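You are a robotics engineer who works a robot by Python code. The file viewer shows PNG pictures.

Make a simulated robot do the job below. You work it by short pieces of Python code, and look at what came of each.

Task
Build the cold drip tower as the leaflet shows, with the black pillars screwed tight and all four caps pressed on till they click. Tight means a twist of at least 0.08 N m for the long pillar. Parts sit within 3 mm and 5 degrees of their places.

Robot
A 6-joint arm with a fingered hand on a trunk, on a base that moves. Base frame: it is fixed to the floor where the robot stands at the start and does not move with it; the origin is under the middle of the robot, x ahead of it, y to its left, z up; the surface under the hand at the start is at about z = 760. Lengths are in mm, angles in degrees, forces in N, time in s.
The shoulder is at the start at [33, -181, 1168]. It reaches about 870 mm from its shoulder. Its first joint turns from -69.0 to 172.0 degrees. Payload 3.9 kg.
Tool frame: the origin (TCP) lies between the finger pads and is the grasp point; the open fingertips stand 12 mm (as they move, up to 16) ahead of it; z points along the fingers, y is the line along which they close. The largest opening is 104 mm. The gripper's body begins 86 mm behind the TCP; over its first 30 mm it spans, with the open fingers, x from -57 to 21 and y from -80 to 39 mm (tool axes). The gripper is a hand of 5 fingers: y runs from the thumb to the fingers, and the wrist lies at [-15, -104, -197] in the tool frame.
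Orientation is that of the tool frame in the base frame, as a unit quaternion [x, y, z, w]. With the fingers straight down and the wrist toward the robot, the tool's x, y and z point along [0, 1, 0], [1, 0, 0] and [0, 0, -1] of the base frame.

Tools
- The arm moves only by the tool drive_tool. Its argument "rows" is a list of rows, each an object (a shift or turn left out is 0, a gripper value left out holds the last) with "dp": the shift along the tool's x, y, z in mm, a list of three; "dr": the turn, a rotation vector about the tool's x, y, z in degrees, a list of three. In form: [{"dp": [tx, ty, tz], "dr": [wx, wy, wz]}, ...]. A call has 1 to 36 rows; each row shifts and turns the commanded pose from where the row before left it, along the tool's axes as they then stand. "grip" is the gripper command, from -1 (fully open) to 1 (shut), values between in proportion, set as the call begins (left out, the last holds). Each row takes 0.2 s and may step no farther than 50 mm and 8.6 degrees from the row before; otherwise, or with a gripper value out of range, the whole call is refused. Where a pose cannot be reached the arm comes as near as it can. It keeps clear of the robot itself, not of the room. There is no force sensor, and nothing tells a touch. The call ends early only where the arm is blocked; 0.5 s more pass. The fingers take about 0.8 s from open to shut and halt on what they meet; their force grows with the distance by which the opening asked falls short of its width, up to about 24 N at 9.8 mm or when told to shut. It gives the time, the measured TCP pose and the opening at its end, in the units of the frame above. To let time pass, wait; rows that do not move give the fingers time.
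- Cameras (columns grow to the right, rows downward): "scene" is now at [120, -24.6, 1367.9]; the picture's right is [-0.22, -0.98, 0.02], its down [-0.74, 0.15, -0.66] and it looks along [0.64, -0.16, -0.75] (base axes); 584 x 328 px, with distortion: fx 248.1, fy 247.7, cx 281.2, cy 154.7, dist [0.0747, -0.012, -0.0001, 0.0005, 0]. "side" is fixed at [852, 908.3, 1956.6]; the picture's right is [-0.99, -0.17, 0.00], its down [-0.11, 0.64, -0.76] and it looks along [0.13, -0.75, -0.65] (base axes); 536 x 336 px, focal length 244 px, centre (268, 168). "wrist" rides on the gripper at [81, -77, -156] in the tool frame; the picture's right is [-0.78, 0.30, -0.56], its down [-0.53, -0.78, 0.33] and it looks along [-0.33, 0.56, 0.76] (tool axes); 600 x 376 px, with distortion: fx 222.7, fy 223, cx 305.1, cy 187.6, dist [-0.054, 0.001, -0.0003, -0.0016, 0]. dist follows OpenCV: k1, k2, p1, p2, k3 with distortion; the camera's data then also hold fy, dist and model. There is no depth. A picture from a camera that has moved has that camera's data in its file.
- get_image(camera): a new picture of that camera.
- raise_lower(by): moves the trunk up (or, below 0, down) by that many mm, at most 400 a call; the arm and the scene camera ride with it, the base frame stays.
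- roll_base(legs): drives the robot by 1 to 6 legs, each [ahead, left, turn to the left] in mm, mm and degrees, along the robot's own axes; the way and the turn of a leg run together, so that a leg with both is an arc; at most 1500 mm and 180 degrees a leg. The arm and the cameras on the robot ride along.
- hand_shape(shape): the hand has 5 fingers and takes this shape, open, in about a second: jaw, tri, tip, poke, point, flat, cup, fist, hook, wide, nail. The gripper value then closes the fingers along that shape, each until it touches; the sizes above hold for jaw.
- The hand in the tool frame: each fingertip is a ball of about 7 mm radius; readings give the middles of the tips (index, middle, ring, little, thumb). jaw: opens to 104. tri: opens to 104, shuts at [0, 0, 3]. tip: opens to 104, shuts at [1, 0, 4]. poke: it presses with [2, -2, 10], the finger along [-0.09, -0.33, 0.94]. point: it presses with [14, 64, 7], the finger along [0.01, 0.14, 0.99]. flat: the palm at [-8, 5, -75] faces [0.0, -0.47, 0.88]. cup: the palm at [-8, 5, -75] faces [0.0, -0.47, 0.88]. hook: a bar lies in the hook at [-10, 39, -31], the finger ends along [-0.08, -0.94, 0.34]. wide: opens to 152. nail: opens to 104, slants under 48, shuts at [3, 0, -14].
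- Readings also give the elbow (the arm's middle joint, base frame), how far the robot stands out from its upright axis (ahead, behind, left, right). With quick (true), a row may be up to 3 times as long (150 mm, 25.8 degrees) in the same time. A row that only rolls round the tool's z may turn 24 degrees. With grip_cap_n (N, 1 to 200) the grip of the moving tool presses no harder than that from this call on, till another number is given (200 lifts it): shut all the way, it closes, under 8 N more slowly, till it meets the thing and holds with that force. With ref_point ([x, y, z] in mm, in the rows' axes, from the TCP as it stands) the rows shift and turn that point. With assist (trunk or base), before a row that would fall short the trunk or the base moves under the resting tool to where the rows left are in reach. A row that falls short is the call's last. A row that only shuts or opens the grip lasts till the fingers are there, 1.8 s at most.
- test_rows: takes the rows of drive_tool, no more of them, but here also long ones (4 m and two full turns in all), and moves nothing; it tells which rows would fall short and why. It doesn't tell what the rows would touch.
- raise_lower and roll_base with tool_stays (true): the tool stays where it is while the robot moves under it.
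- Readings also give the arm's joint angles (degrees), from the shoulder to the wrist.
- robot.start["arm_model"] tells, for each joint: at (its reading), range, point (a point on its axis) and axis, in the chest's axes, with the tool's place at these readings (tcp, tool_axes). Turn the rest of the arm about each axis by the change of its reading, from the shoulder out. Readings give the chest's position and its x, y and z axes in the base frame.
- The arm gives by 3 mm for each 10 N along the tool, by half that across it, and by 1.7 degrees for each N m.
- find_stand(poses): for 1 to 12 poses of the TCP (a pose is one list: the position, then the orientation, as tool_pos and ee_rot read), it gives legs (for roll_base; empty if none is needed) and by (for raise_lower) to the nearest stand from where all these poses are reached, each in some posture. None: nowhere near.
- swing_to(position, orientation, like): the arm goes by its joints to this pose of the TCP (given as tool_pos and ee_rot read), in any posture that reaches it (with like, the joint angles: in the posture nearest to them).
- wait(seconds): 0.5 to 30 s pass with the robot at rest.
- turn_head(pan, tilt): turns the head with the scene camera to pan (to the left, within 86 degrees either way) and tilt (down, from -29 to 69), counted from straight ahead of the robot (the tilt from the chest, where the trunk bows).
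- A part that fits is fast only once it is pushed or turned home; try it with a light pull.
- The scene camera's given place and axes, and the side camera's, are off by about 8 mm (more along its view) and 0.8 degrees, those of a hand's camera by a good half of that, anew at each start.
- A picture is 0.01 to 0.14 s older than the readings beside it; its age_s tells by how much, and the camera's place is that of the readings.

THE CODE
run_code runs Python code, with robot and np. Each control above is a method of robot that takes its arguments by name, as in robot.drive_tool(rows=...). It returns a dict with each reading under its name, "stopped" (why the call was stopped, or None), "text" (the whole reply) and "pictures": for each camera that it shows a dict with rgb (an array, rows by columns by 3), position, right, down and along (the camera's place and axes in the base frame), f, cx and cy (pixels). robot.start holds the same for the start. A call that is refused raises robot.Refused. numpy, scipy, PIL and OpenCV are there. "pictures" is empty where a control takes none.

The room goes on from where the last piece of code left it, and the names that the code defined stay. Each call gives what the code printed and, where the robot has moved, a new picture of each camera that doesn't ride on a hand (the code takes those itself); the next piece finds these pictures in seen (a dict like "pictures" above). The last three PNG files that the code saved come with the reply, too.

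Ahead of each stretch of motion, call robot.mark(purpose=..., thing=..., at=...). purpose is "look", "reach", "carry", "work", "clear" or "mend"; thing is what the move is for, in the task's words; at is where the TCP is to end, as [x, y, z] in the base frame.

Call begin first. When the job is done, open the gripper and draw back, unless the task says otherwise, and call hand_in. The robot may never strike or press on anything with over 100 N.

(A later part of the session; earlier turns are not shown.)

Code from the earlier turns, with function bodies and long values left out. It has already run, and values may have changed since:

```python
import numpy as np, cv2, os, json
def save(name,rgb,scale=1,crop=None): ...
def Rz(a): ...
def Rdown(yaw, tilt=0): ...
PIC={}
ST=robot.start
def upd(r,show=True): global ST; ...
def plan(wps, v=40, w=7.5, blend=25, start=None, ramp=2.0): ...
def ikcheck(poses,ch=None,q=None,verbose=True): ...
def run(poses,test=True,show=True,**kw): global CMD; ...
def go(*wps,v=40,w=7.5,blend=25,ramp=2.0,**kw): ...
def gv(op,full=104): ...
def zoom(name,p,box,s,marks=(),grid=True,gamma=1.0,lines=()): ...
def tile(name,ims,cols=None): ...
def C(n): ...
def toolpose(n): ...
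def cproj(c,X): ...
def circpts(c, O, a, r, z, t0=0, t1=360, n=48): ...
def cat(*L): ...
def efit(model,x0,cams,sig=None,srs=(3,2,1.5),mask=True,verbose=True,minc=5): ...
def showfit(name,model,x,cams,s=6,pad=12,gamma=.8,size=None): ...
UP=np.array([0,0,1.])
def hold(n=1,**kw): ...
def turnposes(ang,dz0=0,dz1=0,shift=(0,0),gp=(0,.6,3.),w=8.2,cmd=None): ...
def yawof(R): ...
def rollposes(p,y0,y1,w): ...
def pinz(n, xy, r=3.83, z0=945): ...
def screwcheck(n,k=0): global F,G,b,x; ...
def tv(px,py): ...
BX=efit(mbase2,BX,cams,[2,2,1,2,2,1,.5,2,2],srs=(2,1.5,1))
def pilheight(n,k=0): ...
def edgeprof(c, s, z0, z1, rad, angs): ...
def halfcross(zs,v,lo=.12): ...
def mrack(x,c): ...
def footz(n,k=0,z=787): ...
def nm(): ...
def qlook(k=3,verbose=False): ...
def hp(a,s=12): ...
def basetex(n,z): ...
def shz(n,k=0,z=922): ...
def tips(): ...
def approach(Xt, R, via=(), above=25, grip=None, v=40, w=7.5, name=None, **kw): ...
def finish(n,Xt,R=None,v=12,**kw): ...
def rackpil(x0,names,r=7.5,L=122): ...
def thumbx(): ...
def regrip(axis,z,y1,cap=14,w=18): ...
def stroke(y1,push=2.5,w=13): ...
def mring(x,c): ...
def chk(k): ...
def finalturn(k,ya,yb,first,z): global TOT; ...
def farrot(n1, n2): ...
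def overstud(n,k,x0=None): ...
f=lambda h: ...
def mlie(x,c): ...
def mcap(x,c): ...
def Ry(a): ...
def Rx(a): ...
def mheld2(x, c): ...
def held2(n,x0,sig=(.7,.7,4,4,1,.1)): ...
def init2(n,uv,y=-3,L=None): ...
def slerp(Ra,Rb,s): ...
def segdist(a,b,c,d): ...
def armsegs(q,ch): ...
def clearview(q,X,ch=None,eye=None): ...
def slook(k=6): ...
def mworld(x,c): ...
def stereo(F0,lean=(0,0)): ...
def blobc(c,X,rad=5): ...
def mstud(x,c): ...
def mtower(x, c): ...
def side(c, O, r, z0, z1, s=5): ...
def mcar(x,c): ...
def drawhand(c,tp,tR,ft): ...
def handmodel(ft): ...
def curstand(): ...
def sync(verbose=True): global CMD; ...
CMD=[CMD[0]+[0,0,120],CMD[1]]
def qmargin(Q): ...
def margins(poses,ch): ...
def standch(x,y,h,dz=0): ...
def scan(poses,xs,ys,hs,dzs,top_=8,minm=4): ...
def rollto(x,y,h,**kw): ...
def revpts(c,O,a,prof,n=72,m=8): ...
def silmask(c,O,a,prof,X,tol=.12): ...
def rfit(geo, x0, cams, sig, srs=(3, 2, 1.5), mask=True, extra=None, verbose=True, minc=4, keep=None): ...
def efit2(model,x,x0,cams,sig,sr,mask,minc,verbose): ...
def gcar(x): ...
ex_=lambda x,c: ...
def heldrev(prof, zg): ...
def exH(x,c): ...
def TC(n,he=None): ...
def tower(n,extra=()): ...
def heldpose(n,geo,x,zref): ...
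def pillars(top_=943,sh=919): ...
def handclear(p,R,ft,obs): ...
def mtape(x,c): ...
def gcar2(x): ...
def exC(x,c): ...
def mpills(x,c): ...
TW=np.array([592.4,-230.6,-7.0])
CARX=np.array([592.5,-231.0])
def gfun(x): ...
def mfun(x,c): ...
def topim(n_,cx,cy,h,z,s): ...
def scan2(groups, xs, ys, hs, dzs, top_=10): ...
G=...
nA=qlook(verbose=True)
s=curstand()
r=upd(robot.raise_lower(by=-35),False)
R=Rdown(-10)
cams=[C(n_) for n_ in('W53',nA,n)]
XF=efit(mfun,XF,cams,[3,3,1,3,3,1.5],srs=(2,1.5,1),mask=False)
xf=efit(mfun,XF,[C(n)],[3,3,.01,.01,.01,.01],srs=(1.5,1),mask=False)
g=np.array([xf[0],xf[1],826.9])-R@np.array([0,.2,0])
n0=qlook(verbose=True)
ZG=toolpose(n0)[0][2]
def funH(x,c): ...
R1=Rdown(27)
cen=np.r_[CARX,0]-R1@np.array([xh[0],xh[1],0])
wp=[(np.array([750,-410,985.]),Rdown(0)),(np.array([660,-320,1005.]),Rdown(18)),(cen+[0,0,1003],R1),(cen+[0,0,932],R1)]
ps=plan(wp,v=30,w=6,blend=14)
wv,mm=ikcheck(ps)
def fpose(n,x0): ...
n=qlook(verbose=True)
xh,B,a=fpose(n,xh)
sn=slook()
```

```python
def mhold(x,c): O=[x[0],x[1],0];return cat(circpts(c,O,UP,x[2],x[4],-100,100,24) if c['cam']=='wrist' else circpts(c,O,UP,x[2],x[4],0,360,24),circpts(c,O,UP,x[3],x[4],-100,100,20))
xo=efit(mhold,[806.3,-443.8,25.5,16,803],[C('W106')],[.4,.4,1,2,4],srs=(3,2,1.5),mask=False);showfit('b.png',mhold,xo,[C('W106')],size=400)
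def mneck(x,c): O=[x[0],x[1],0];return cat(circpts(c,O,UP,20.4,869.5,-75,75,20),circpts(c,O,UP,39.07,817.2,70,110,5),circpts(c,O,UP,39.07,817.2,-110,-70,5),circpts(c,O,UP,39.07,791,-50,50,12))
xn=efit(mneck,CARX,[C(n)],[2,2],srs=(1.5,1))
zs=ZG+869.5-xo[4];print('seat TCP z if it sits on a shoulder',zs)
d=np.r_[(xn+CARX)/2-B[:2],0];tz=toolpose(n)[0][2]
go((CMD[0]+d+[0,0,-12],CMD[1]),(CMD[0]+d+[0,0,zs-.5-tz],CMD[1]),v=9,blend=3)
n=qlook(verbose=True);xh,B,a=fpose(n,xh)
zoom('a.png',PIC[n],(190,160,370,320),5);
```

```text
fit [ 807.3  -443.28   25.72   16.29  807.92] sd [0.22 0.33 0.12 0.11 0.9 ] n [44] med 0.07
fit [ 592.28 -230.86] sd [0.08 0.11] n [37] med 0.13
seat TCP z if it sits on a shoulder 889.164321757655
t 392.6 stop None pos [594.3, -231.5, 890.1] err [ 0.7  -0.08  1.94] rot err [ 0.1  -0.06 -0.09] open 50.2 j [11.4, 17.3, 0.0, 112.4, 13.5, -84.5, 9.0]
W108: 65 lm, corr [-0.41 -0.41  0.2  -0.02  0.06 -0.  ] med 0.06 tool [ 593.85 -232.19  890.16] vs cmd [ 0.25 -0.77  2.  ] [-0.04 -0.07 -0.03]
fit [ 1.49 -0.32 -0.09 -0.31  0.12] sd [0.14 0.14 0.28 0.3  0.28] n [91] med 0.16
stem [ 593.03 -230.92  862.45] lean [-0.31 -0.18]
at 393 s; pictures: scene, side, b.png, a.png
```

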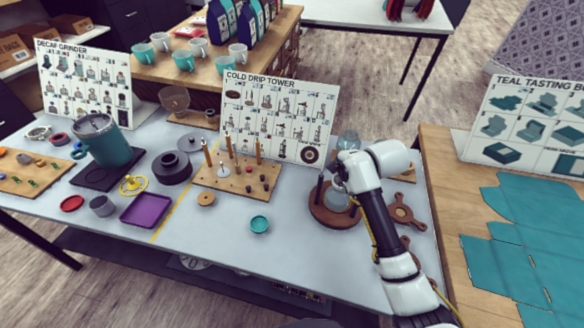

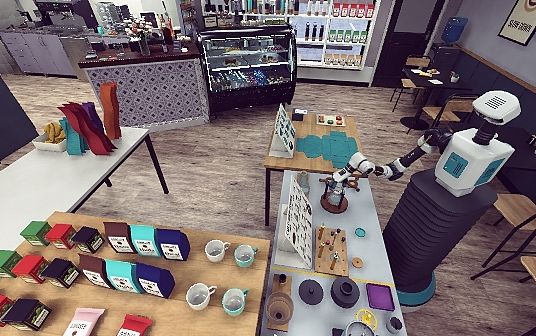

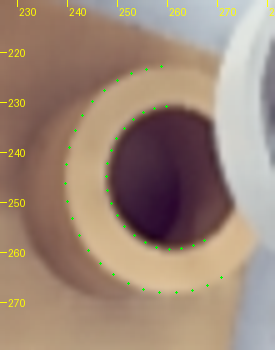

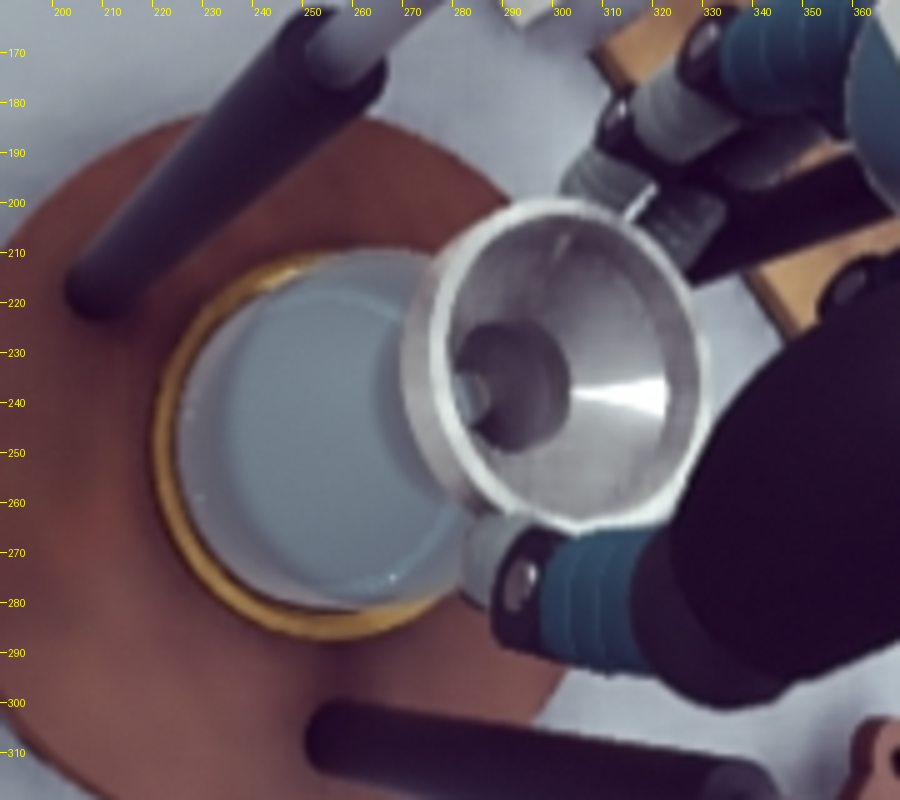

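```python
robot.mark(purpose='clear',thing='funnel',at=[*TW[:2],975])
p0=CMD[0].copy()
ps=[(p0+[0,0,1],CMD[1]),(p0+[0,0,2],CMD[1])];ps+=plan([(np.r_[p0[:2],972],CMD[1])],v=30,start=ps[-1]);run(ps,grip=gv(66))
n=qlook(verbose=True)
def mfun2(x,c):
    a=np.array([np.radians(x[3]),np.radians(x[4]),1.]);O=x[:3]
    return cat(circpts(c,O,a,XF[2],0,0,360,48),circpts(c,O,a,XF[2]-2.8,0,0,360,36),circpts(c,O,a,XF[5],XF[4]-XF[3],-60,60,14))
xq=efit(mfun2,[592.8,-231,891,0,0],[C(n)],[1.5,1.5,1,3,3],srs=(2,1.5,1),mask=False)
def arc(O,ex_,ey_,r,a0,a1,n):
    t=np.radians(np.linspace(a0,a1,n))[:,None];return O+r*(np.cos(t)*ex_+np.sin(t)*ey_),-np.sin(t)*ex_+np.cos(t)*ey_
def platepts(c,O,Rm,g,holes=True):
    # O: centre of the top face; Rm: plate axes (z up); g: hub R, bore r, bolt R, boss r, hole r, arm half width, thickness
    L=[];ex_,ey_,ez_=Rm.T
    for j in range(3):
        a=np.radians(120*j);u=np.cos(a)*ex_+np.sin(a)*ey_;v=np.cross(ez_,u);B=O+g[2]*u
        L+=[arc(O,u,v,g[0],20,100,10),arc(B,u,v,g[3],-125,125,16)]
        t=np.linspace(g[0]+4,g[2]-g[3]-2,4)[:,None]
        L+=[(O+t*u+g[5]*v,np.tile(u,(4,1))),(O+t*u-g[5]*v,np.tile(-u,(4,1)))]
    X,T=cat(*L);nrm=np.cross(T,ez_);nrm*=np.where(np.arange(len(X))%34>=26,-1,1)[:,None]
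    X=X-ez_*g[6]*(((c['position']-X)*nrm).sum(1)>0)[:,None]
    L=[(X,T),arc(O,ex_,ey_,g[1],0,350,24)]
    if holes:
        for j in range(3):
            a=np.radians(120*j);L.append(arc(O+g[2]*(np.cos(a)*ex_+np.sin(a)*ey_),ex_,ey_,g[4],0,330,12))
    return cat(*L)
def mplate(x,c): return platepts(c,x[:3],Rz(x[3]),x[4:])
cams=[C(n_) for n_ in('W103','W99','W53',n)]
XP=efit(mplate,[616,-424,783,1,34,15.5,66,12.5,4.7,7,10],cams[:3],[3,3,3,3,1,1,1,1,1,1,2],srs=(2.5,2,1.5,1))
showfit('a.png',mplate,XP,cams[:3],size=640,pad=6);showfit('b.png',mfun2,xq,[C(n)],size=500,pad=40)
```

```text
t 394.5 stop None pos [592.2, -231.4, 971.1] err [-1.4   0.02 -0.9 ] rot err [ 0.04 -0.16 -0.09] open 66.7 j [19.0, 20.0, 0.0, 119.7, 17.0, -98.8, 11.8]
W109: 101 lm, corr [-0.04  0.44 -1.01 -0.05  0.06  0.02] med 0.06 tool [ 591.39 -231.99  972.28] vs cmd [-2.21 -0.57  0.28] [-0.07 -0.02 -0.01]
fit [ 591.79 -231.49  891.51   -0.36    0.27] sd [0.22 0.11 0.52 0.5  0.55] n [93] med 0.22
fit [ 615.96 -425.35  781.47    1.56   36.12   13.7    66.01   12.94    4.4     7.87    8.56] sd [0.04 0.04 0.11 0.04 0.07 0.08 0.06 0.06 0.06 0.08 0.25] n [161, 100, 161] med 0.17
at 395 s; pictures: scene, side, a.png, b.png
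```

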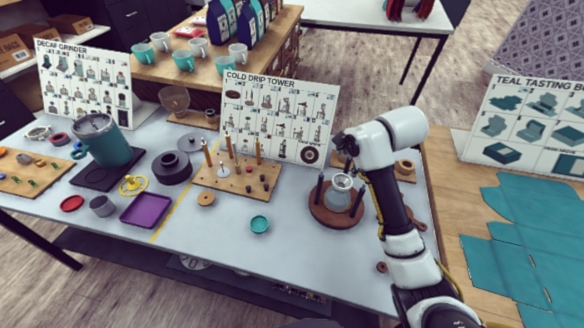

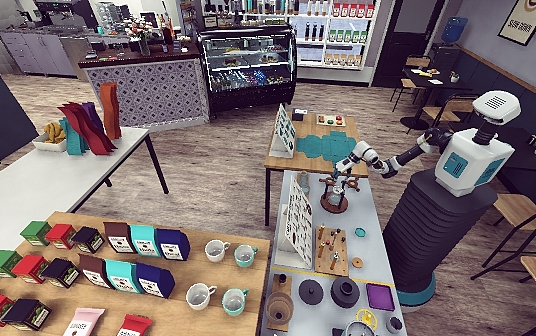

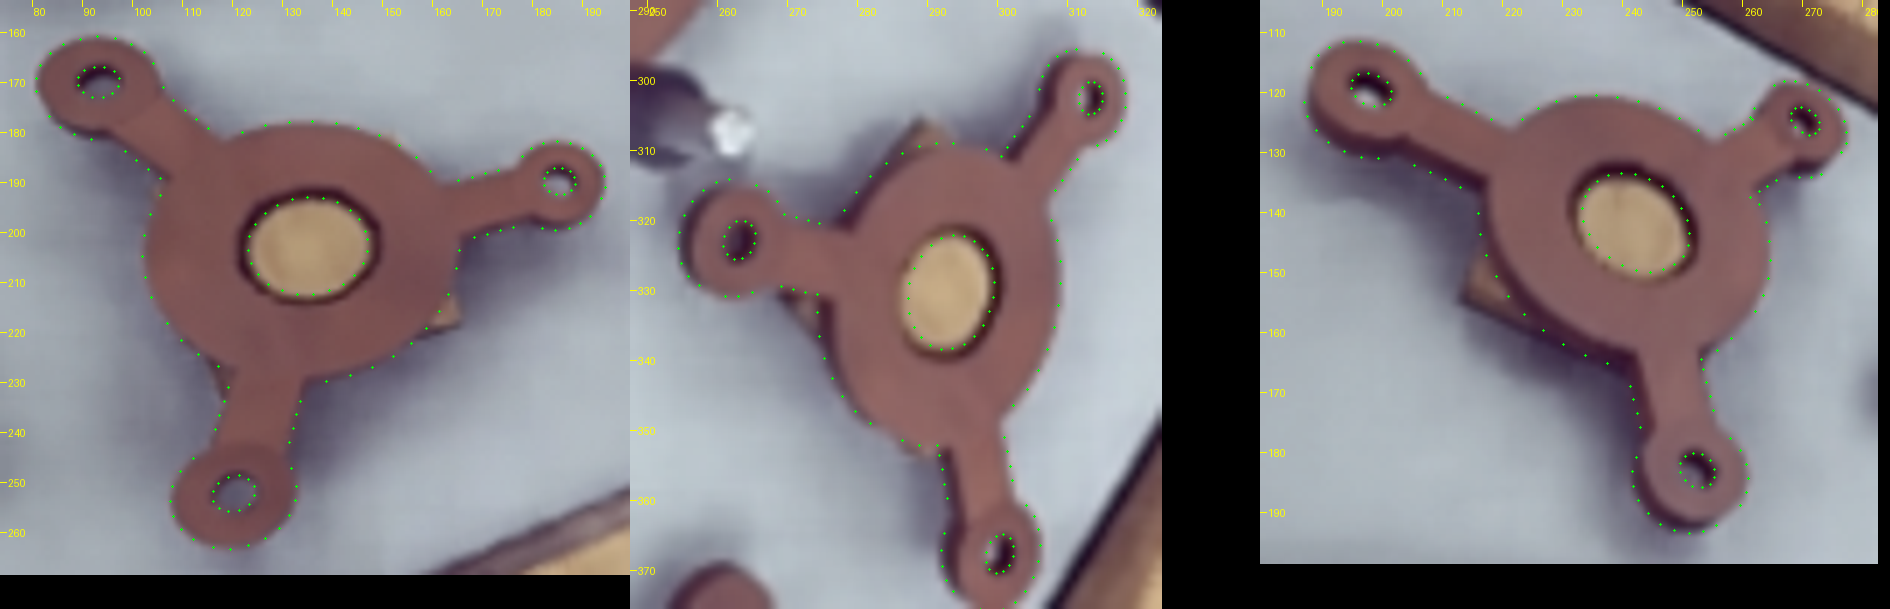

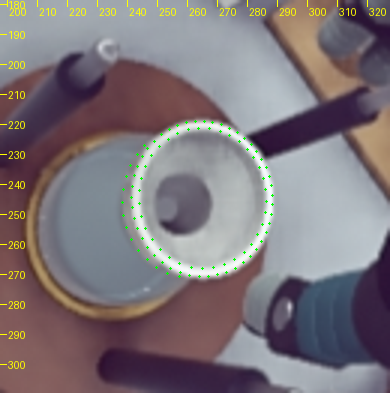

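View /workdir/runs/start0

```text
341M	/workdir/runs/start0
480K	/workdir/runs/start0/a.png
128K	/workdir/runs/start0/b.png
968K	/workdir/runs/start0/d0.png
964K	/workdir/runs/start0/l.png
4.0K	/workdir/runs/start0/now.json
532K	/workdir/runs/start0/pic_D3.pkl
532K	/workdir/runs/start0/pic_D4.pkl
564K	/workdir/runs/start0/pic_S10.pkl
564K	/workdir/runs/start0/pic_S11.pkl
564K	/workdir/runs/start0/pic_S12.pkl
564K	/workdir/runs/start0/pic_S13.pkl
564K	/workdir/runs/start0/pic_S14.pkl
564K	/workdir/runs/start0/pic_S15.pkl
564K	/workdir/runs/start0/pic_S16.pkl
564K	/workdir/runs/start0/pic_S3.pkl
564K	/workdir/runs/start0/pic_S4.pkl
564K	/workdir/runs/start0/pic_S5.pkl
564K	/workdir/runs/start0/pic_S6.pkl
564K	/workdir/runs/start0/pic_S7.pkl
564K	/workdir/runs/start0/pic_S8.pkl
564K	/workdir/runs/start0/pic_S9.pkl
664K	/workdir/runs/start0/pic_W1.pkl
664K	/workdir/runs/start0/pic_W10.pkl
664K	/workdir/runs/start0/pic_W100.pkl
664K	/workdir/runs/start0/pic_W101.pkl
664K	/workdir/runs/start0/pic_W102.pkl
664K	/workdir/runs/start0/pic_W103.pkl
664K	/workdir/runs/start0/pic_W104.pkl
664K	/workdir/runs/start0/pic_W105.pkl
664K	/workdir/runs/start0/pic_W106.pkl
664K	/workdir/runs/start0/pic_W107.pkl
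664K	/workdir/runs/start0/pic_W108.pkl
664K	/workdir/runs/start0/pic_W109.pkl
664K	/workdir/runs/start0/pic_W11.pkl
664K	/workdir/runs/start0/pic_W12.pkl
664K	/workdir/runs/start0/pic_W13.pkl
664K	/workdir/runs/start0/pic_W14.pkl
664K	/workdir/runs/start0/pic_W15.pkl
664K	/workdir/runs/start0/pic_W16.pkl
664K	/workdir/runs/start0/pic_W17.pkl
664K	/workdir/runs/start0/pic_W18.pkl
664K	/workdir/runs/start0/pic_W19.pkl
664K	/workdir/runs/start0/pic_W2.pkl
664K	/workdir/runs/start0/pic_W20.pkl
664K	/workdir/runs/start0/pic_W21.pkl
664K	/workdir/runs/start0/pic_W22.pkl
664K	/workdir/runs/start0/pic_W23.pkl
664K	/workdir/runs/start0/pic_W24.pkl
664K	/workdir/runs/start0/pic_W25.pkl
664K	/workdir/runs/start0/pic_W26.pkl
664K	/workdir/runs/start0/pic_W27.pkl
664K	/workdir/runs/start0/pic_W28.pkl
664K	/workdir/runs/start0/pic_W29.pkl
664K	/workdir/runs/start0/pic_W2b.pkl
664K	/workdir/runs/start0/pic_W2t.pkl
664K	/workdir/runs/start0/pic_W3.pkl
664K	/workdir/runs/start0/pic_W30.pkl
664K	/workdir/runs/start0/pic_W31.pkl
664K	/workdir/runs/start0/pic_W32.pkl
664K	/workdir/runs/start0/pic_W33.pkl
664K	/workdir/runs/start0/pic_W34.pkl
664K	/workdir/runs/start0/pic_W35.pkl
664K	/workdir/runs/start0/pic_W36.pkl
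664K	/workdir/runs/start0/pic_W37.pkl
664K	/workdir/runs/start0/pic_W38.pkl
664K	/workdir/runs/start0/pic_W39.pkl
664K	/workdir/runs/start0/pic_W4.pkl
664K	/workdir/runs/start0/pic_W40.pkl
664K	/workdir/runs/start0/pic_W41.pkl
664K	/workdir/runs/start0/pic_W42.pkl
664K	/workdir/runs/start0/pic_W43.pkl
664K	/workdir/runs/start0/pic_W44.pkl
664K	/workdir/runs/start0/pic_W45.pkl
664K	/workdir/runs/start0/pic_W46.pkl
664K	/workdir/runs/start0/pic_W47.pkl
664K	/workdir/runs/start0/pic_W48.pkl
664K	/workdir/runs/start0/pic_W49.pkl
664K	/workdir/runs/start0/pic_W5.pkl
664K	/workdir/runs/start0/pic_W50.pkl
664K	/workdir/runs/start0/pic_W51.pkl
664K	/workdir/runs/start0/pic_W52.pkl
664K	/workdir/runs/start0/pic_W53.pkl
664K	/workdir/runs/start0/pic_W54.pkl
664K	/workdir/runs/start0/pic_W55.pkl
664K	/workdir/runs/start0/pic_W56.pkl
664K	/workdir/runs/start0/pic_W57.pkl
664K	/workdir/runs/start0/pic_W58.pkl
664K	/workdir/runs/start0/pic_W59.pkl
664K	/workdir/runs/start0/pic_W6.pkl
664K	/workdir/runs/start0/pic_W60.pkl
664K	/workdir/runs/start0/pic_W61.pkl
664K	/workdir/runs/start0/pic_W62.pkl
664K	/workdir/runs/start0/pic_W63.pkl
664K	/workdir/runs/start0/pic_W64.pkl
664K	/workdir/runs/start0/pic_W65.pkl
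664K	/workdir/runs/start0/pic_W66.pkl
664K	/workdir/runs/start0/pic_W67.pkl
664K	/workdir/runs/start0/pic_W68.pkl
664K	/workdir/runs/start0/pic_W69.pkl
664K	/workdir/runs/start0/pic_W7.pkl
664K	/workdir/runs/start0/pic_W70.pkl
664K	/workdir/runs/start0/pic_W71.pkl
664K	/workdir/runs/start0/pic_W72.pkl
664K	/workdir/runs/start0/pic_W73.pkl
664K	/workdir/runs/start0/pic_W74.pkl
664K	/workdir/runs/start0/pic_W75.pkl
664K	/workdir/runs/start0/pic_W76.pkl
664K	/workdir/runs/start0/pic_W77.pkl
664K	/workdir/runs/start0/pic_W78.pkl
664K	/workdir/runs/start0/pic_W79.pkl
664K	/workdir/runs/start0/pic_W8.pkl
664K	/workdir/runs/start0/pic_W80.pkl
664K	/workdir/runs/start0/pic_W81.pkl
664K	/workdir/runs/start0/pic_W82.pkl
664K	/workdir/runs/start0/pic_W83.pkl
664K	/workdir/runs/start0/pic_W84.pkl
664K	/workdir/runs/start0/pic_W85.pkl
664K	/workdir/runs/start0/pic_W86.pkl
664K	/workdir/runs/start0/pic_W87.pkl
664K	/workdir/runs/start0/pic_W88.pkl
664K	/workdir/runs/start0/pic_W89.pkl
664K	/workdir/runs/start0/pic_W9.pkl
664K	/workdir/runs/start0/pic_W90.pkl
664K	/workdir/runs/start0/pic_W91.pkl
664K	/workdir/runs/start0/pic_W92.pkl
664K	/workdir/runs/start0/pic_W93.pkl
664K	/workdir/runs/start0/pic_W94.pkl
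664K	/workdir/runs/start0/pic_W95.pkl
664K	/workdir/runs/start0/pic_W96.pkl
664K	/workdir/runs/start0/pic_W97.pkl
664K	/workdir/runs/start0/pic_W98.pkl
664K	/workdir/runs/start0/pic_W99.pkl
175M	/workdir/runs/start0/pics
4.0K	/workdir/runs/start0/pics/000_scene.json
300K	/workdir/runs/start0/pics/000_scene.png
4.0K	/workdir/runs/start0/pics/000_side.json
360K	/workdir/runs/start0/pics/000_side.png
4.0K	/workdir/runs/start0/pics/000_wrist.json
352K	/workdir/runs/start0/pics/000_wrist.png
4.0K	/workdir/runs/start0/pics/001_scene.json
300K	/workdir/runs/start0/pics/001_scene.png
4.0K	/workdir/runs/start0/pics/001_side.json
360K	/workdir/runs/start0/pics/001_side.png
4.0K	/workdir/runs/start0/pics/002_wrist.json
356K	/workdir/runs/start0/pics/002_wrist.png
4.0K	/workdir/runs/start0/pics/005_scene.json
300K	/workdir/runs/start0/pics/005_scene.png
4.0K	/workdir/runs/start0/pics/005_side.json
360K	/workdir/runs/start0/pics/005_side.png
4.0K	/workdir/runs/start0/pics/009_scene.json
300K	/workdir/runs/start0/pics/009_scene.png
4.0K	/workdir/runs/start0/pics/009_side.json
360K	/workdir/runs/start0/pics/009_side.png
4.0K	/workdir/runs/start0/pics/011_wrist.json
352K	/workdir/runs/start0/pics/011_wrist.png
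4.0K	/workdir/runs/start0/pics/012_scene.json
296K	/workdir/runs/start0/pics/012_scene.png
4.0K	/workdir/runs/start0/pics/012_side.json
360K	/workdir/runs/start0/pics/012_side.png
4.0K	/workdir/runs/start0/pics/014_wrist.json
348K	/workdir/runs/start0/pics/014_wrist.png
4.0K	/workdir/runs/start0/pics/015_scene.json
296K	/workdir/runs/start0/pics/015_scene.png
4.0K	/workdir/runs/start0/pics/015_side.json
360K	/workdir/runs/start0/pics/015_side.png
4.0K	/workdir/runs/start0/pics/016_wrist.json
356K	/workdir/runs/start0/pics/016_wrist.png
4.0K	/workdir/runs/start0/pics/019_wrist.json
356K	/workdir/runs/start0/pics/019_wrist.png
4.0K	/workdir/runs/start0/pics/020_scene.json
296K	/workdir/runs/start0/pics/020_scene.png
4.0K	/workdir/runs/start0/pics/020_side.json
360K	/workdir/runs/start0/pics/020_side.png
4.0K	/workdir/runs/start0/pics/023_wrist.json
344K	/workdir/runs/start0/pics/023_wrist.png
4.0K	/workdir/runs/start0/pics/024_wrist.json
352K	/workdir/runs/start0/pics/024_wrist.png
4.0K	/workdir/runs/start0/pics/025_wrist.json
340K	/workdir/runs/start0/pics/025_wrist.png
4.0K	/workdir/runs/start0/pics/026_wrist.json
348K	/workdir/runs/start0/pics/026_wrist.png
4.0K	/workdir/runs/start0/pics/027_scene.json
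300K	/workdir/runs/start0/pics/027_scene.png
4.0K	/workdir/runs/start0/pics/027_side.json
360K	/workdir/runs/start0/pics/027_side.png
4.0K	/workdir/runs/start0/pics/030_wrist.json
340K	/workdir/runs/start0/pics/030_wrist.png
4.0K	/workdir/runs/start0/pics/031_wrist.json
< truncated lines 190-1031 >
360K	/workdir/runs/start0/pics/656_side.png
4.0K	/workdir/runs/start0/pics/668_wrist.json
332K	/workdir/runs/start0/pics/668_wrist.png
4.0K	/workdir/runs/start0/pics/669_wrist.json
336K	/workdir/runs/start0/pics/669_wrist.png
4.0K	/workdir/runs/start0/pics/670_wrist.json
332K	/workdir/runs/start0/pics/670_wrist.png
4.0K	/workdir/runs/start0/pics/671_scene.json
304K	/workdir/runs/start0/pics/671_scene.png
4.0K	/workdir/runs/start0/pics/671_side.json
360K	/workdir/runs/start0/pics/671_side.png
4.0K	/workdir/runs/start0/pics/675_wrist.json
332K	/workdir/runs/start0/pics/675_wrist.png
4.0K	/workdir/runs/start0/pics/676_wrist.json
332K	/workdir/runs/start0/pics/676_wrist.png
4.0K	/workdir/runs/start0/pics/677_wrist.json
332K	/workdir/runs/start0/pics/677_wrist.png
4.0K	/workdir/runs/start0/pics/680_wrist.json
332K	/workdir/runs/start0/pics/680_wrist.png
4.0K	/workdir/runs/start0/pics/681_wrist.json
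328K	/workdir/runs/start0/pics/681_wrist.png
4.0K	/workdir/runs/start0/pics/682_wrist.json
336K	/workdir/runs/start0/pics/682_wrist.png
4.0K	/workdir/runs/start0/pics/683_scene.json
304K	/workdir/runs/start0/pics/683_scene.png
4.0K	/workdir/runs/start0/pics/683_side.json
360K	/workdir/runs/start0/pics/683_side.png
4.0K	/workdir/runs/start0/pics/686_wrist.json
348K	/workdir/runs/start0/pics/686_wrist.png
4.0K	/workdir/runs/start0/pics/687_wrist.json
344K	/workdir/runs/start0/pics/687_wrist.png
4.0K	/workdir/runs/start0/pics/688_wrist.json
340K	/workdir/runs/start0/pics/688_wrist.png
4.0K	/workdir/runs/start0/pics/689_scene.json
300K	/workdir/runs/start0/pics/689_scene.png
4.0K	/workdir/runs/start0/pics/689_side.json
360K	/workdir/runs/start0/pics/689_side.png
4.0K	/workdir/runs/start0/pics/692_wrist.json
332K	/workdir/runs/start0/pics/692_wrist.png
4.0K	/workdir/runs/start0/pics/693_wrist.json
324K	/workdir/runs/start0/pics/693_wrist.png
4.0K	/workdir/runs/start0/pics/694_wrist.json
328K	/workdir/runs/start0/pics/694_wrist.png
4.0K	/workdir/runs/start0/pics/695_scene.json
304K	/workdir/runs/start0/pics/695_scene.png
4.0K	/workdir/runs/start0/pics/695_side.json
360K	/workdir/runs/start0/pics/695_side.png
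4.0K	/workdir/runs/start0/pics/698_wrist.json
324K	/workdir/runs/start0/pics/698_wrist.png
4.0K	/workdir/runs/start0/pics/699_wrist.json
328K	/workdir/runs/start0/pics/699_wrist.png
4.0K	/workdir/runs/start0/pics/700_wrist.json
324K	/workdir/runs/start0/pics/700_wrist.png
4.0K	/workdir/runs/start0/pics/701_scene.json
304K	/workdir/runs/start0/pics/701_scene.png
4.0K	/workdir/runs/start0/pics/701_side.json
360K	/workdir/runs/start0/pics/701_side.png
4.0K	/workdir/runs/start0/pics/702_scene.json
304K	/workdir/runs/start0/pics/702_scene.png
4.0K	/workdir/runs/start0/pics/703_scene.json
304K	/workdir/runs/start0/pics/703_scene.png
4.0K	/workdir/runs/start0/pics/704_scene.json
304K	/workdir/runs/start0/pics/704_scene.png
4.0K	/workdir/runs/start0/pics/705_scene.json
304K	/workdir/runs/start0/pics/705_scene.png
4.0K	/workdir/runs/start0/pics/706_scene.json
304K	/workdir/runs/start0/pics/706_scene.png
4.0K	/workdir/runs/start0/pics/707_scene.json
304K	/workdir/runs/start0/pics/707_scene.png
4.0K	/workdir/runs/start0/pics/710_wrist.json
340K	/workdir/runs/start0/pics/710_wrist.png
4.0K	/workdir/runs/start0/pics/711_wrist.json
336K	/workdir/runs/start0/pics/711_wrist.png
4.0K	/workdir/runs/start0/pics/712_wrist.json
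336K	/workdir/runs/start0/pics/712_wrist.png
4.0K	/workdir/runs/start0/pics/713_scene.json
300K	/workdir/runs/start0/pics/713_scene.png
4.0K	/workdir/runs/start0/pics/714_scene.json
300K	/workdir/runs/start0/pics/714_scene.png
4.0K	/workdir/runs/start0/pics/715_scene.json
300K	/workdir/runs/start0/pics/715_scene.png
4.0K	/workdir/runs/start0/pics/716_scene.json
300K	/workdir/runs/start0/pics/716_scene.png
4.0K	/workdir/runs/start0/pics/717_scene.json
300K	/workdir/runs/start0/pics/717_scene.png
4.0K	/workdir/runs/start0/pics/718_scene.json
300K	/workdir/runs/start0/pics/718_scene.png
4.0K	/workdir/runs/start0/pics/719_scene.json
300K	/workdir/runs/start0/pics/719_scene.png
4.0K	/workdir/runs/start0/pics/719_side.json
360K	/workdir/runs/start0/pics/719_side.png
4.0K	/workdir/runs/start0/pics/728_wrist.json
352K	/workdir/runs/start0/pics/728_wrist.png
4.0K	/workdir/runs/start0/pics/729_wrist.json
340K	/workdir/runs/start0/pics/729_wrist.png
4.0K	/workdir/runs/start0/pics/730_wrist.json
348K	/workdir/runs/start0/pics/730_wrist.png
4.0K	/workdir/runs/start0/pics/731_scene.json
308K	/workdir/runs/start0/pics/731_scene.png
4.0K	/workdir/runs/start0/pics/731_side.json
360K	/workdir/runs/start0/pics/731_side.png
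4.0K	/workdir/runs/start0/pics/742_wrist.json
336K	/workdir/runs/start0/pics/742_wrist.png
4.0K	/workdir/runs/start0/pics/743_wrist.json
336K	/workdir/runs/start0/pics/743_wrist.png
4.0K	/workdir/runs/start0/pics/744_wrist.json
336K	/workdir/runs/start0/pics/744_wrist.png
4.0K	/workdir/runs/start0/pics/745_scene.json
308K	/workdir/runs/start0/pics/745_scene.png
4.0K	/workdir/runs/start0/pics/745_side.json
360K	/workdir/runs/start0/pics/745_side.png
4.0K	/workdir/runs/start0/pics/749_wrist.json
332K	/workdir/runs/start0/pics/749_wrist.png
4.0K	/workdir/runs/start0/pics/750_wrist.json
324K	/workdir/runs/start0/pics/750_wrist.png
4.0K	/workdir/runs/start0/pics/751_wrist.json
332K	/workdir/runs/start0/pics/751_wrist.png
4.0K	/workdir/runs/start0/pics/754_wrist.json
344K	/workdir/runs/start0/pics/754_wrist.png
4.0K	/workdir/runs/start0/pics/755_wrist.json
340K	/workdir/runs/start0/pics/755_wrist.png
4.0K	/workdir/runs/start0/pics/756_wrist.json
344K	/workdir/runs/start0/pics/756_wrist.png
4.0K	/workdir/runs/start0/pics/757_scene.json
308K	/workdir/runs/start0/pics/757_scene.png
4.0K	/workdir/runs/start0/pics/758_scene.json
308K	/workdir/runs/start0/pics/758_scene.png
4.0K	/workdir/runs/start0/pics/759_scene.json
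308K	/workdir/runs/start0/pics/759_scene.png
4.0K	/workdir/runs/start0/pics/760_scene.json
308K	/workdir/runs/start0/pics/760_scene.png
4.0K	/workdir/runs/start0/pics/761_scene.json
308K	/workdir/runs/start0/pics/761_scene.png
4.0K	/workdir/runs/start0/pics/762_scene.json
308K	/workdir/runs/start0/pics/762_scene.png
4.0K	/workdir/runs/start0/pics/763_scene.json
308K	/workdir/runs/start0/pics/763_scene.png
4.0K	/workdir/runs/start0/pics/763_side.json
360K	/workdir/runs/start0/pics/763_side.png
4.0K	/workdir/runs/start0/pics/766_wrist.json
336K	/workdir/runs/start0/pics/766_wrist.png
4.0K	/workdir/runs/start0/pics/767_wrist.json
336K	/workdir/runs/start0/pics/767_wrist.png
4.0K	/workdir/runs/start0/pics/768_wrist.json
332K	/workdir/runs/start0/pics/768_wrist.png
4.0K	/workdir/runs/start0/pics/769_scene.json
308K	/workdir/runs/start0/pics/769_scene.png
4.0K	/workdir/runs/start0/pics/770_scene.json
308K	/workdir/runs/start0/pics/770_scene.png
4.0K	/workdir/runs/start0/pics/771_scene.json
308K	/workdir/runs/start0/pics/771_scene.png
4.0K	/workdir/runs/start0/pics/772_scene.json
308K	/workdir/runs/start0/pics/772_scene.png
4.0K	/workdir/runs/start0/pics/773_scene.json
308K	/workdir/runs/start0/pics/773_scene.png
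4.0K	/workdir/runs/start0/pics/774_scene.json
308K	/workdir/runs/start0/pics/774_scene.png
4.0K	/workdir/runs/start0/pics/775_scene.json
308K	/workdir/runs/start0/pics/775_scene.png
4.0K	/workdir/runs/start0/pics/775_side.json
360K	/workdir/runs/start0/pics/775_side.png
4.0K	/workdir/runs/start0/pics/778_wrist.json
332K	/workdir/runs/start0/pics/778_wrist.png
4.0K	/workdir/runs/start0/pics/779_wrist.json
332K	/workdir/runs/start0/pics/779_wrist.png
4.0K	/workdir/runs/start0/pics/780_wrist.json
328K	/workdir/runs/start0/pics/780_wrist.png
4.0K	/workdir/runs/start0/pics/781_scene.json
308K	/workdir/runs/start0/pics/781_scene.png
4.0K	/workdir/runs/start0/pics/781_side.json
360K	/workdir/runs/start0/pics/781_side.png
4.0K	/workdir/runs/start0/pics/784_wrist.json
336K	/workdir/runs/start0/pics/784_wrist.png
4.0K	/workdir/runs/start0/pics/785_wrist.json
336K	/workdir/runs/start0/pics/785_wrist.png
4.0K	/workdir/runs/start0/pics/786_wrist.json
336K	/workdir/runs/start0/pics/786_wrist.png
4.0K	/workdir/runs/start0/pics/787_scene.json
308K	/workdir/runs/start0/pics/787_scene.png
4.0K	/workdir/runs/start0/pics/787_side.json
360K	/workdir/runs/start0/pics/787_side.png
0	/workdir/runs/start0/printed.txt
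1.5M	/workdir/runs/start0/s0.png
700K	/workdir/runs/start0/s0a.png
624K	/workdir/runs/start0/s0b.png
720K	/workdir/runs/start0/s0l.png
896K	/workdir/runs/start0/w.png
964K	/workdir/runs/start0/w0.png
```

```python
import inspect
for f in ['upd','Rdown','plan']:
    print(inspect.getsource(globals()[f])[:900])
save('a.png',seen['scene']['rgb'],3)
save('b.png',PIC['W109']['rgb'],3)
print(XP,TW,BX)
```

```text
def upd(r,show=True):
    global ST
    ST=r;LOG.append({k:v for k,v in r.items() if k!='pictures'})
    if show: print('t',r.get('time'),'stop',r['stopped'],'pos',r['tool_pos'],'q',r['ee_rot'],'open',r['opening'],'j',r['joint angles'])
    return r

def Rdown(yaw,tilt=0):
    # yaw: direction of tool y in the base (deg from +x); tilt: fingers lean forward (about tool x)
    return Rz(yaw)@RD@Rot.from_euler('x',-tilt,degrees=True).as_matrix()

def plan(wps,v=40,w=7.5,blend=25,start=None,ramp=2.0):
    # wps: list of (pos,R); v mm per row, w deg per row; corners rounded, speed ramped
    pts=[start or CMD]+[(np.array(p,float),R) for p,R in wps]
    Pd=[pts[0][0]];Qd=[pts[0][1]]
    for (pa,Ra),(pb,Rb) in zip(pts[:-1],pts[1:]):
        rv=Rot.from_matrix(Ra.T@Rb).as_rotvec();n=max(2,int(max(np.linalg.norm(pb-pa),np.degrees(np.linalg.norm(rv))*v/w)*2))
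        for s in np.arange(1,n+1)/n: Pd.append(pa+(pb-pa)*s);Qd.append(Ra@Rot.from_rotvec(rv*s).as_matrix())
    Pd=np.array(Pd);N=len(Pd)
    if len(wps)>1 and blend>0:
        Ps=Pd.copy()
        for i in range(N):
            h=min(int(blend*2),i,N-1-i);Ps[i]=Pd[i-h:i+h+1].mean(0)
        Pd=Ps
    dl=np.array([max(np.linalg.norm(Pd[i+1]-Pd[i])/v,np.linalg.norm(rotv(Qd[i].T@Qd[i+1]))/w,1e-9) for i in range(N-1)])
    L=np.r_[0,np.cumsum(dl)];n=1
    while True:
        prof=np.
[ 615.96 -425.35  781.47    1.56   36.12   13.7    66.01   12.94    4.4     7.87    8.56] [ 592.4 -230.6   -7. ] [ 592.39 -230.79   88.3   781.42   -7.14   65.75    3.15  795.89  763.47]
at 395 s; pictures: a.png, b.png
```

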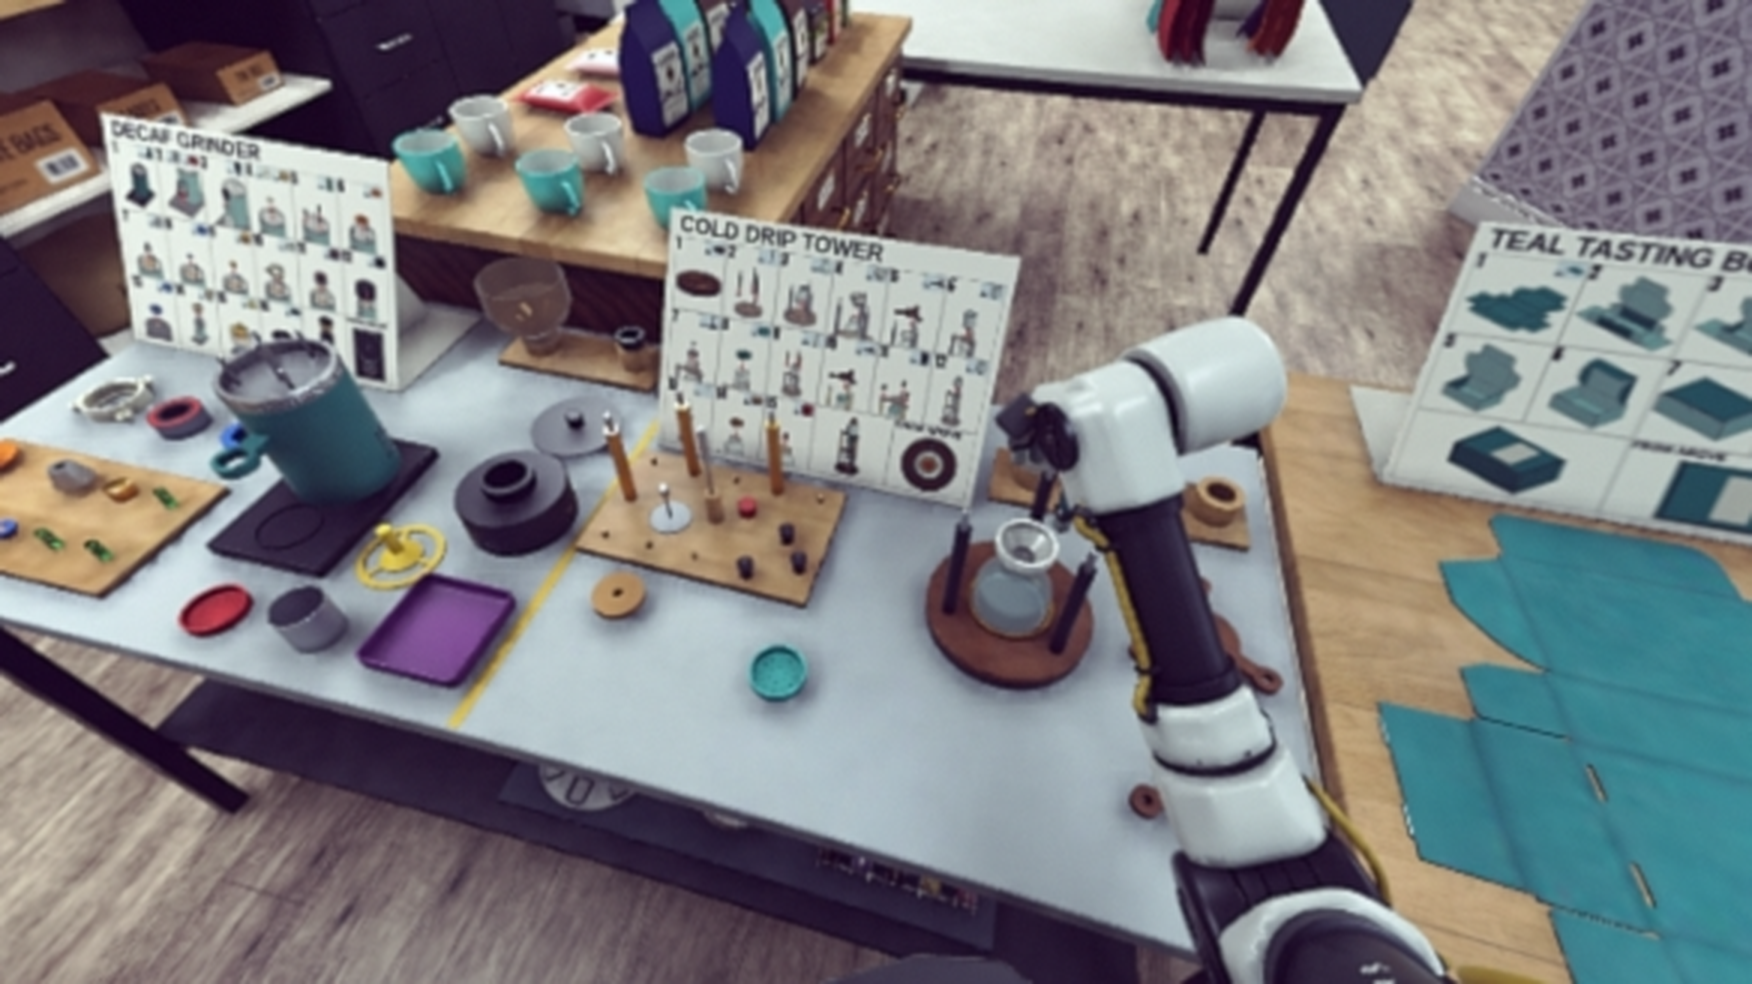

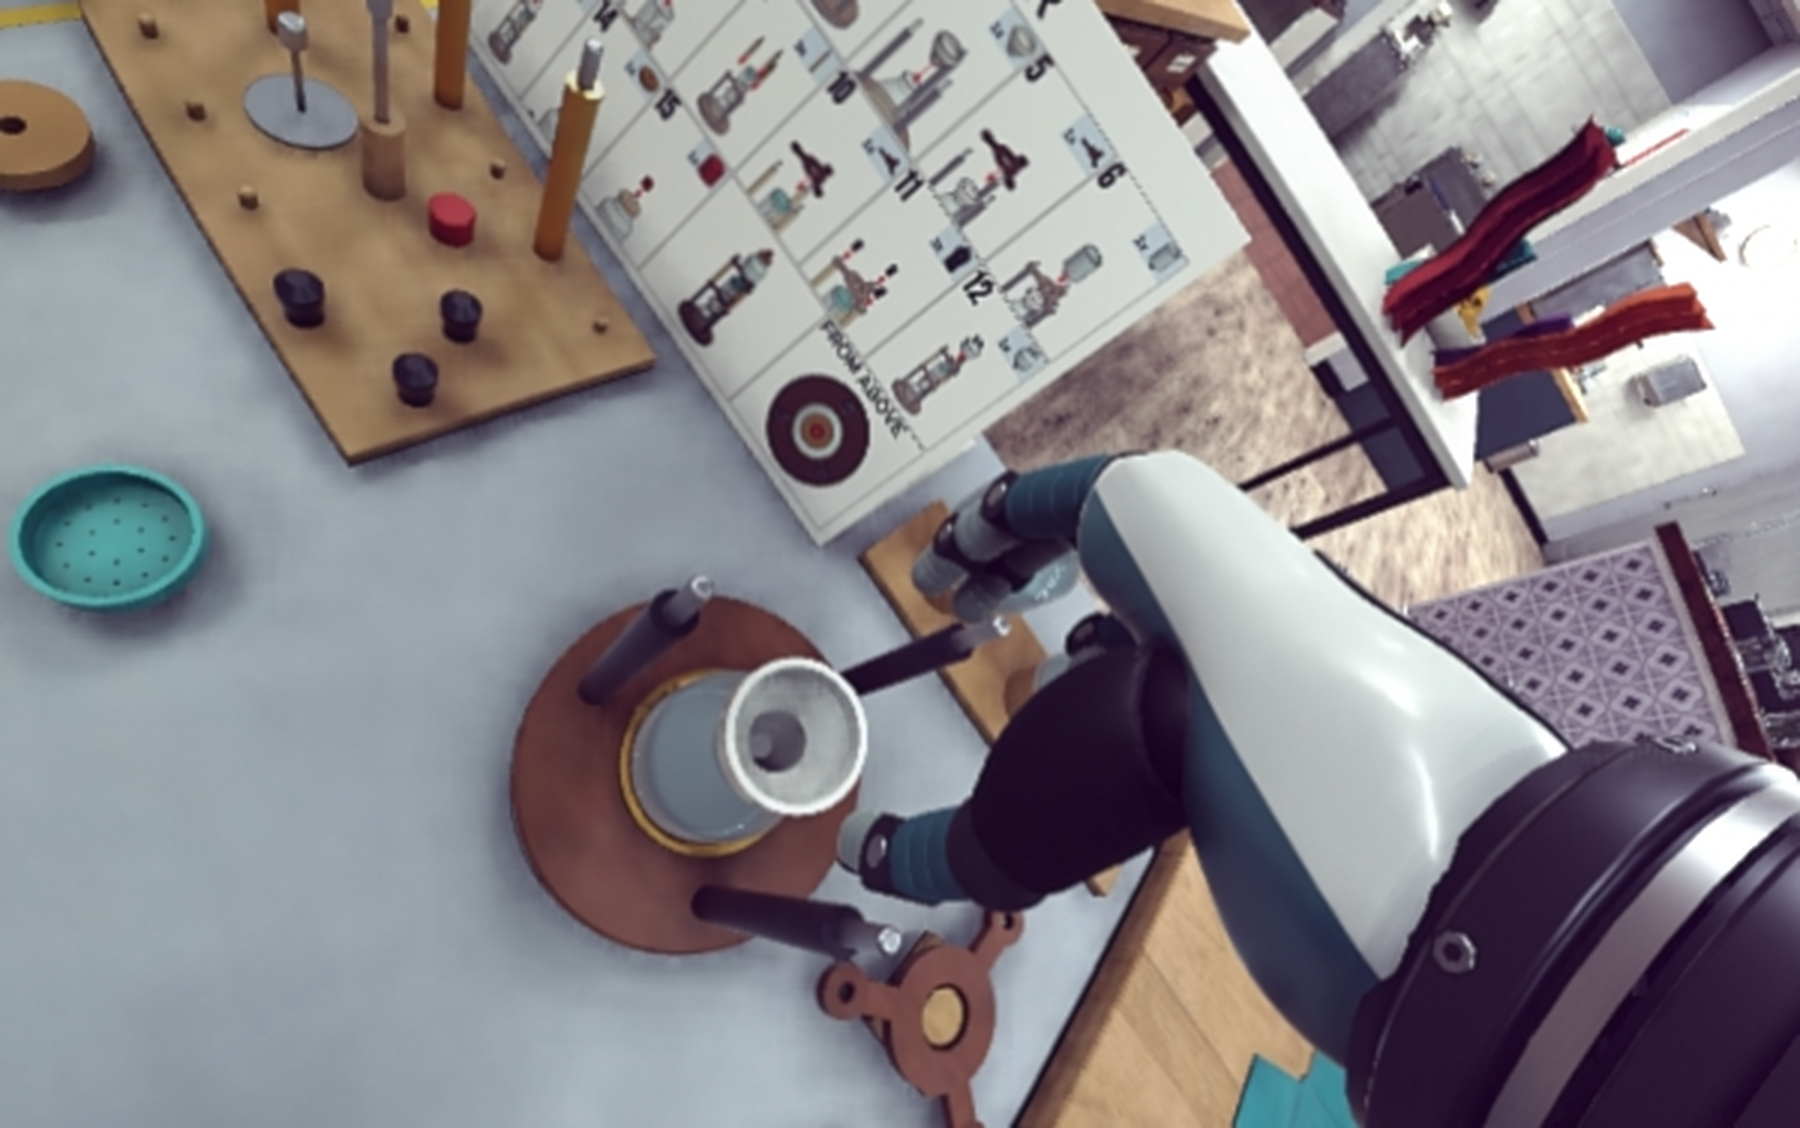

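View /workdir/runs/start0/l.png

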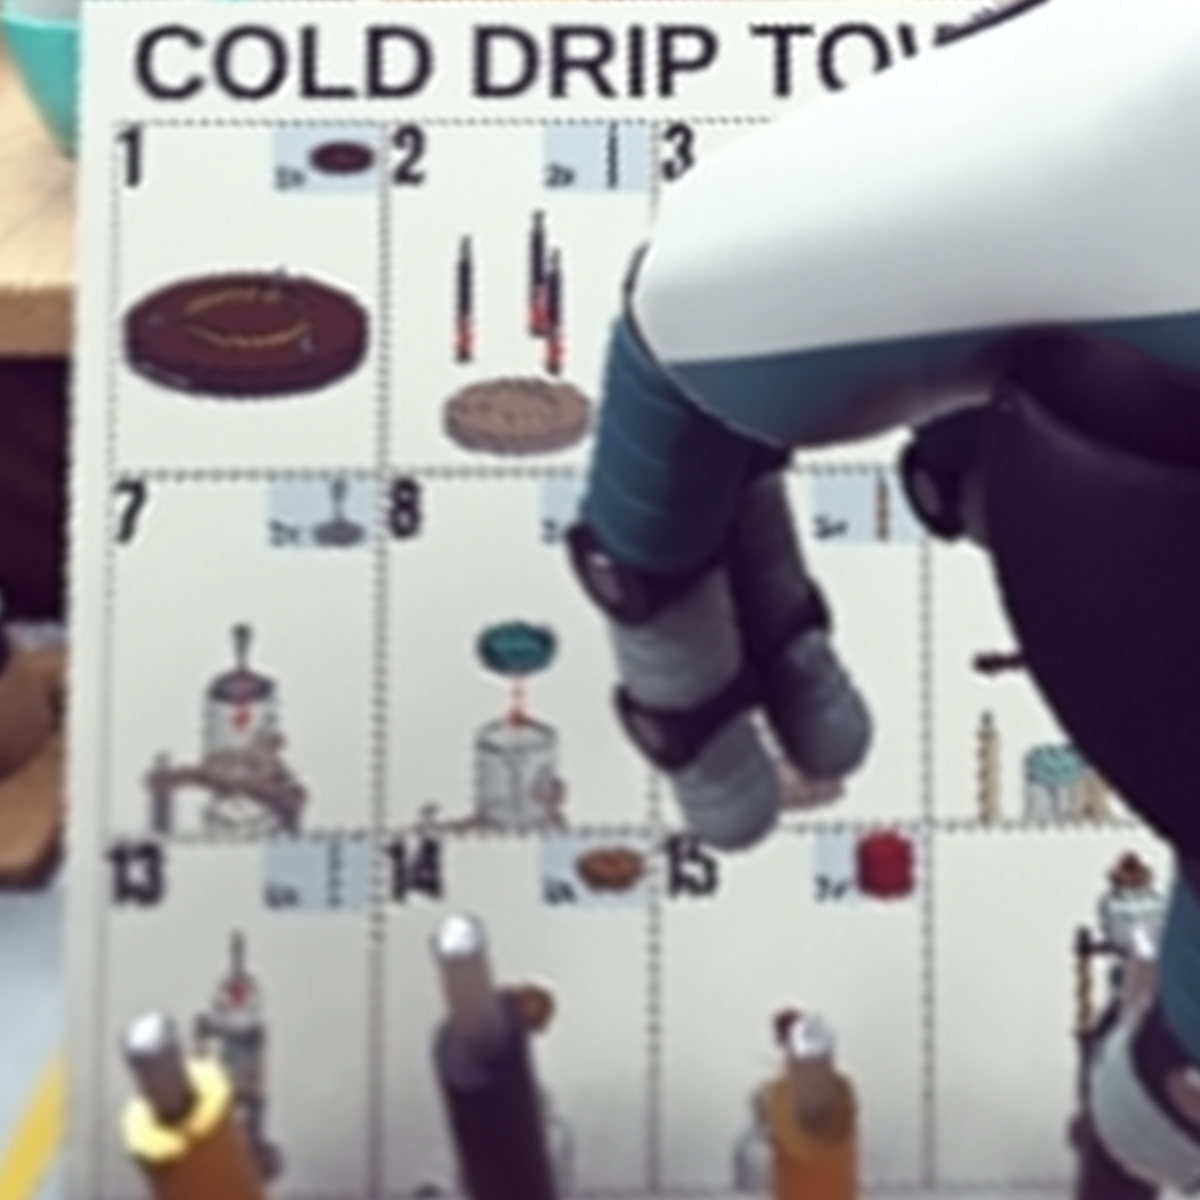

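```python
good=[]
for k in PIC:
    if k[0]!='W': continue
    try:
        c=C(k);uv=cproj(c,np.array([[616,-425,781.]]))[0];d=np.array([616,-425,781.])-c['position']
        if 20<uv[0]<580 and 20<uv[1]<356 and d@c['along']>0: good.append((k,uv.round(),round(np.linalg.norm(d))))
    except Exception as e: pass
print(good)
tile('a.png',[topim(k,616,-425,100,773,4) for k in ['W109','W103','W108','W107']],2)
```

```text
[('W0', array([356., 187.]), 511), ('W1', array([424., 264.]), 659), ('W2', array([341., 342.]), 488), ('W2b', array([342., 342.]), 487), ('W2t', array([341., 342.]), 487), ('W11', array([314., 171.]), 409), ('W13', array([303., 154.]), 400), ('W15', array([304., 154.]), 400), ('W17', array([304., 155.]), 399), ('W18', array([304., 154.]), 397), ('W20', array([304., 154.]), 398), ('W22', array([304., 154.]), 399), ('W24', array([356., 268.]), 407), ('W25', array([304., 154.]), 398), ('W27', array([357., 268.]), 407), ('W28', array([305., 154.]), 397), ('W30', array([357., 269.]), 408), ('W31', array([305., 153.]), 398), ('W33', array([357., 268.]), 406), ('W34', array([305., 154.]), 397), ('W36', array([357., 268.]), 407), ('W37', array([305., 154.]), 397), ('W39', array([359., 269.]), 406), ('W40', array([307., 155.]), 395), ('W42', array([349., 322.]), 391), ('W43', array([358., 269.]), 407), ('W44', array([357., 268.]), 406), ('W51', array([238., 149.]), 358), ('W52', array([242., 143.]), 352), ('W53', array([242., 142.]), 351), ('W54', array([241., 141.]), 351), ('W55', array([241., 142.]), 350), ('W56', array([241., 142.]), 350), ('W57', array([241., 142.]), 348), ('W58', array([241., 141.]), 348), ('W59', array([326., 201.]), 388), ('W60', array([291., 161.]), 375), ('W61', array([265., 147.]), 361), ('W62', array([242., 139.]), 350), ('W63', array([241.,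 142.]), 345), ('W70', array([469.,  97.]), 542), ('W71', array([482.,  84.]), 530), ('W72', array([466., 107.]), 542), ('W73', array([214., 334.]), 446), ('W77', array([294., 205.]), 475), ('W79', array([300., 118.]), 444), ('W80', array([301., 118.]), 443), ('W81', array([301., 118.]), 443), ('W82', array([301., 118.]), 443), ('W83', array([301., 118.]), 443), ('W84', array([302., 118.]), 442), ('W85', array([302., 118.]), 442), ('W86', array([303., 118.]), 441), ('W87', array([375., 223.]), 469), ('W88', array([340., 153.]), 460), ('W89', array([313., 125.]), 448), ('W90', array([312., 125.]), 445), ('W91', array([359., 182.]), 464), ('W92', array([344., 159.]), 458), ('W93', array([345., 160.]), 459), ('W94', array([345., 160.]), 459), ('W95', array([311., 181.]), 538), ('W99', array([293., 330.]), 495), ('W100', array([356., 350.]), 371), ('W101', array([362., 351.]), 363), ('W102', array([312., 334.]), 452), ('W103', array([135., 203.]), 375), ('W107', array([329., 344.]), 408), ('W108', array([349., 351.]), 377), ('W109', array([314., 338.]), 440)]
at 395 s; pictures: a.png
```

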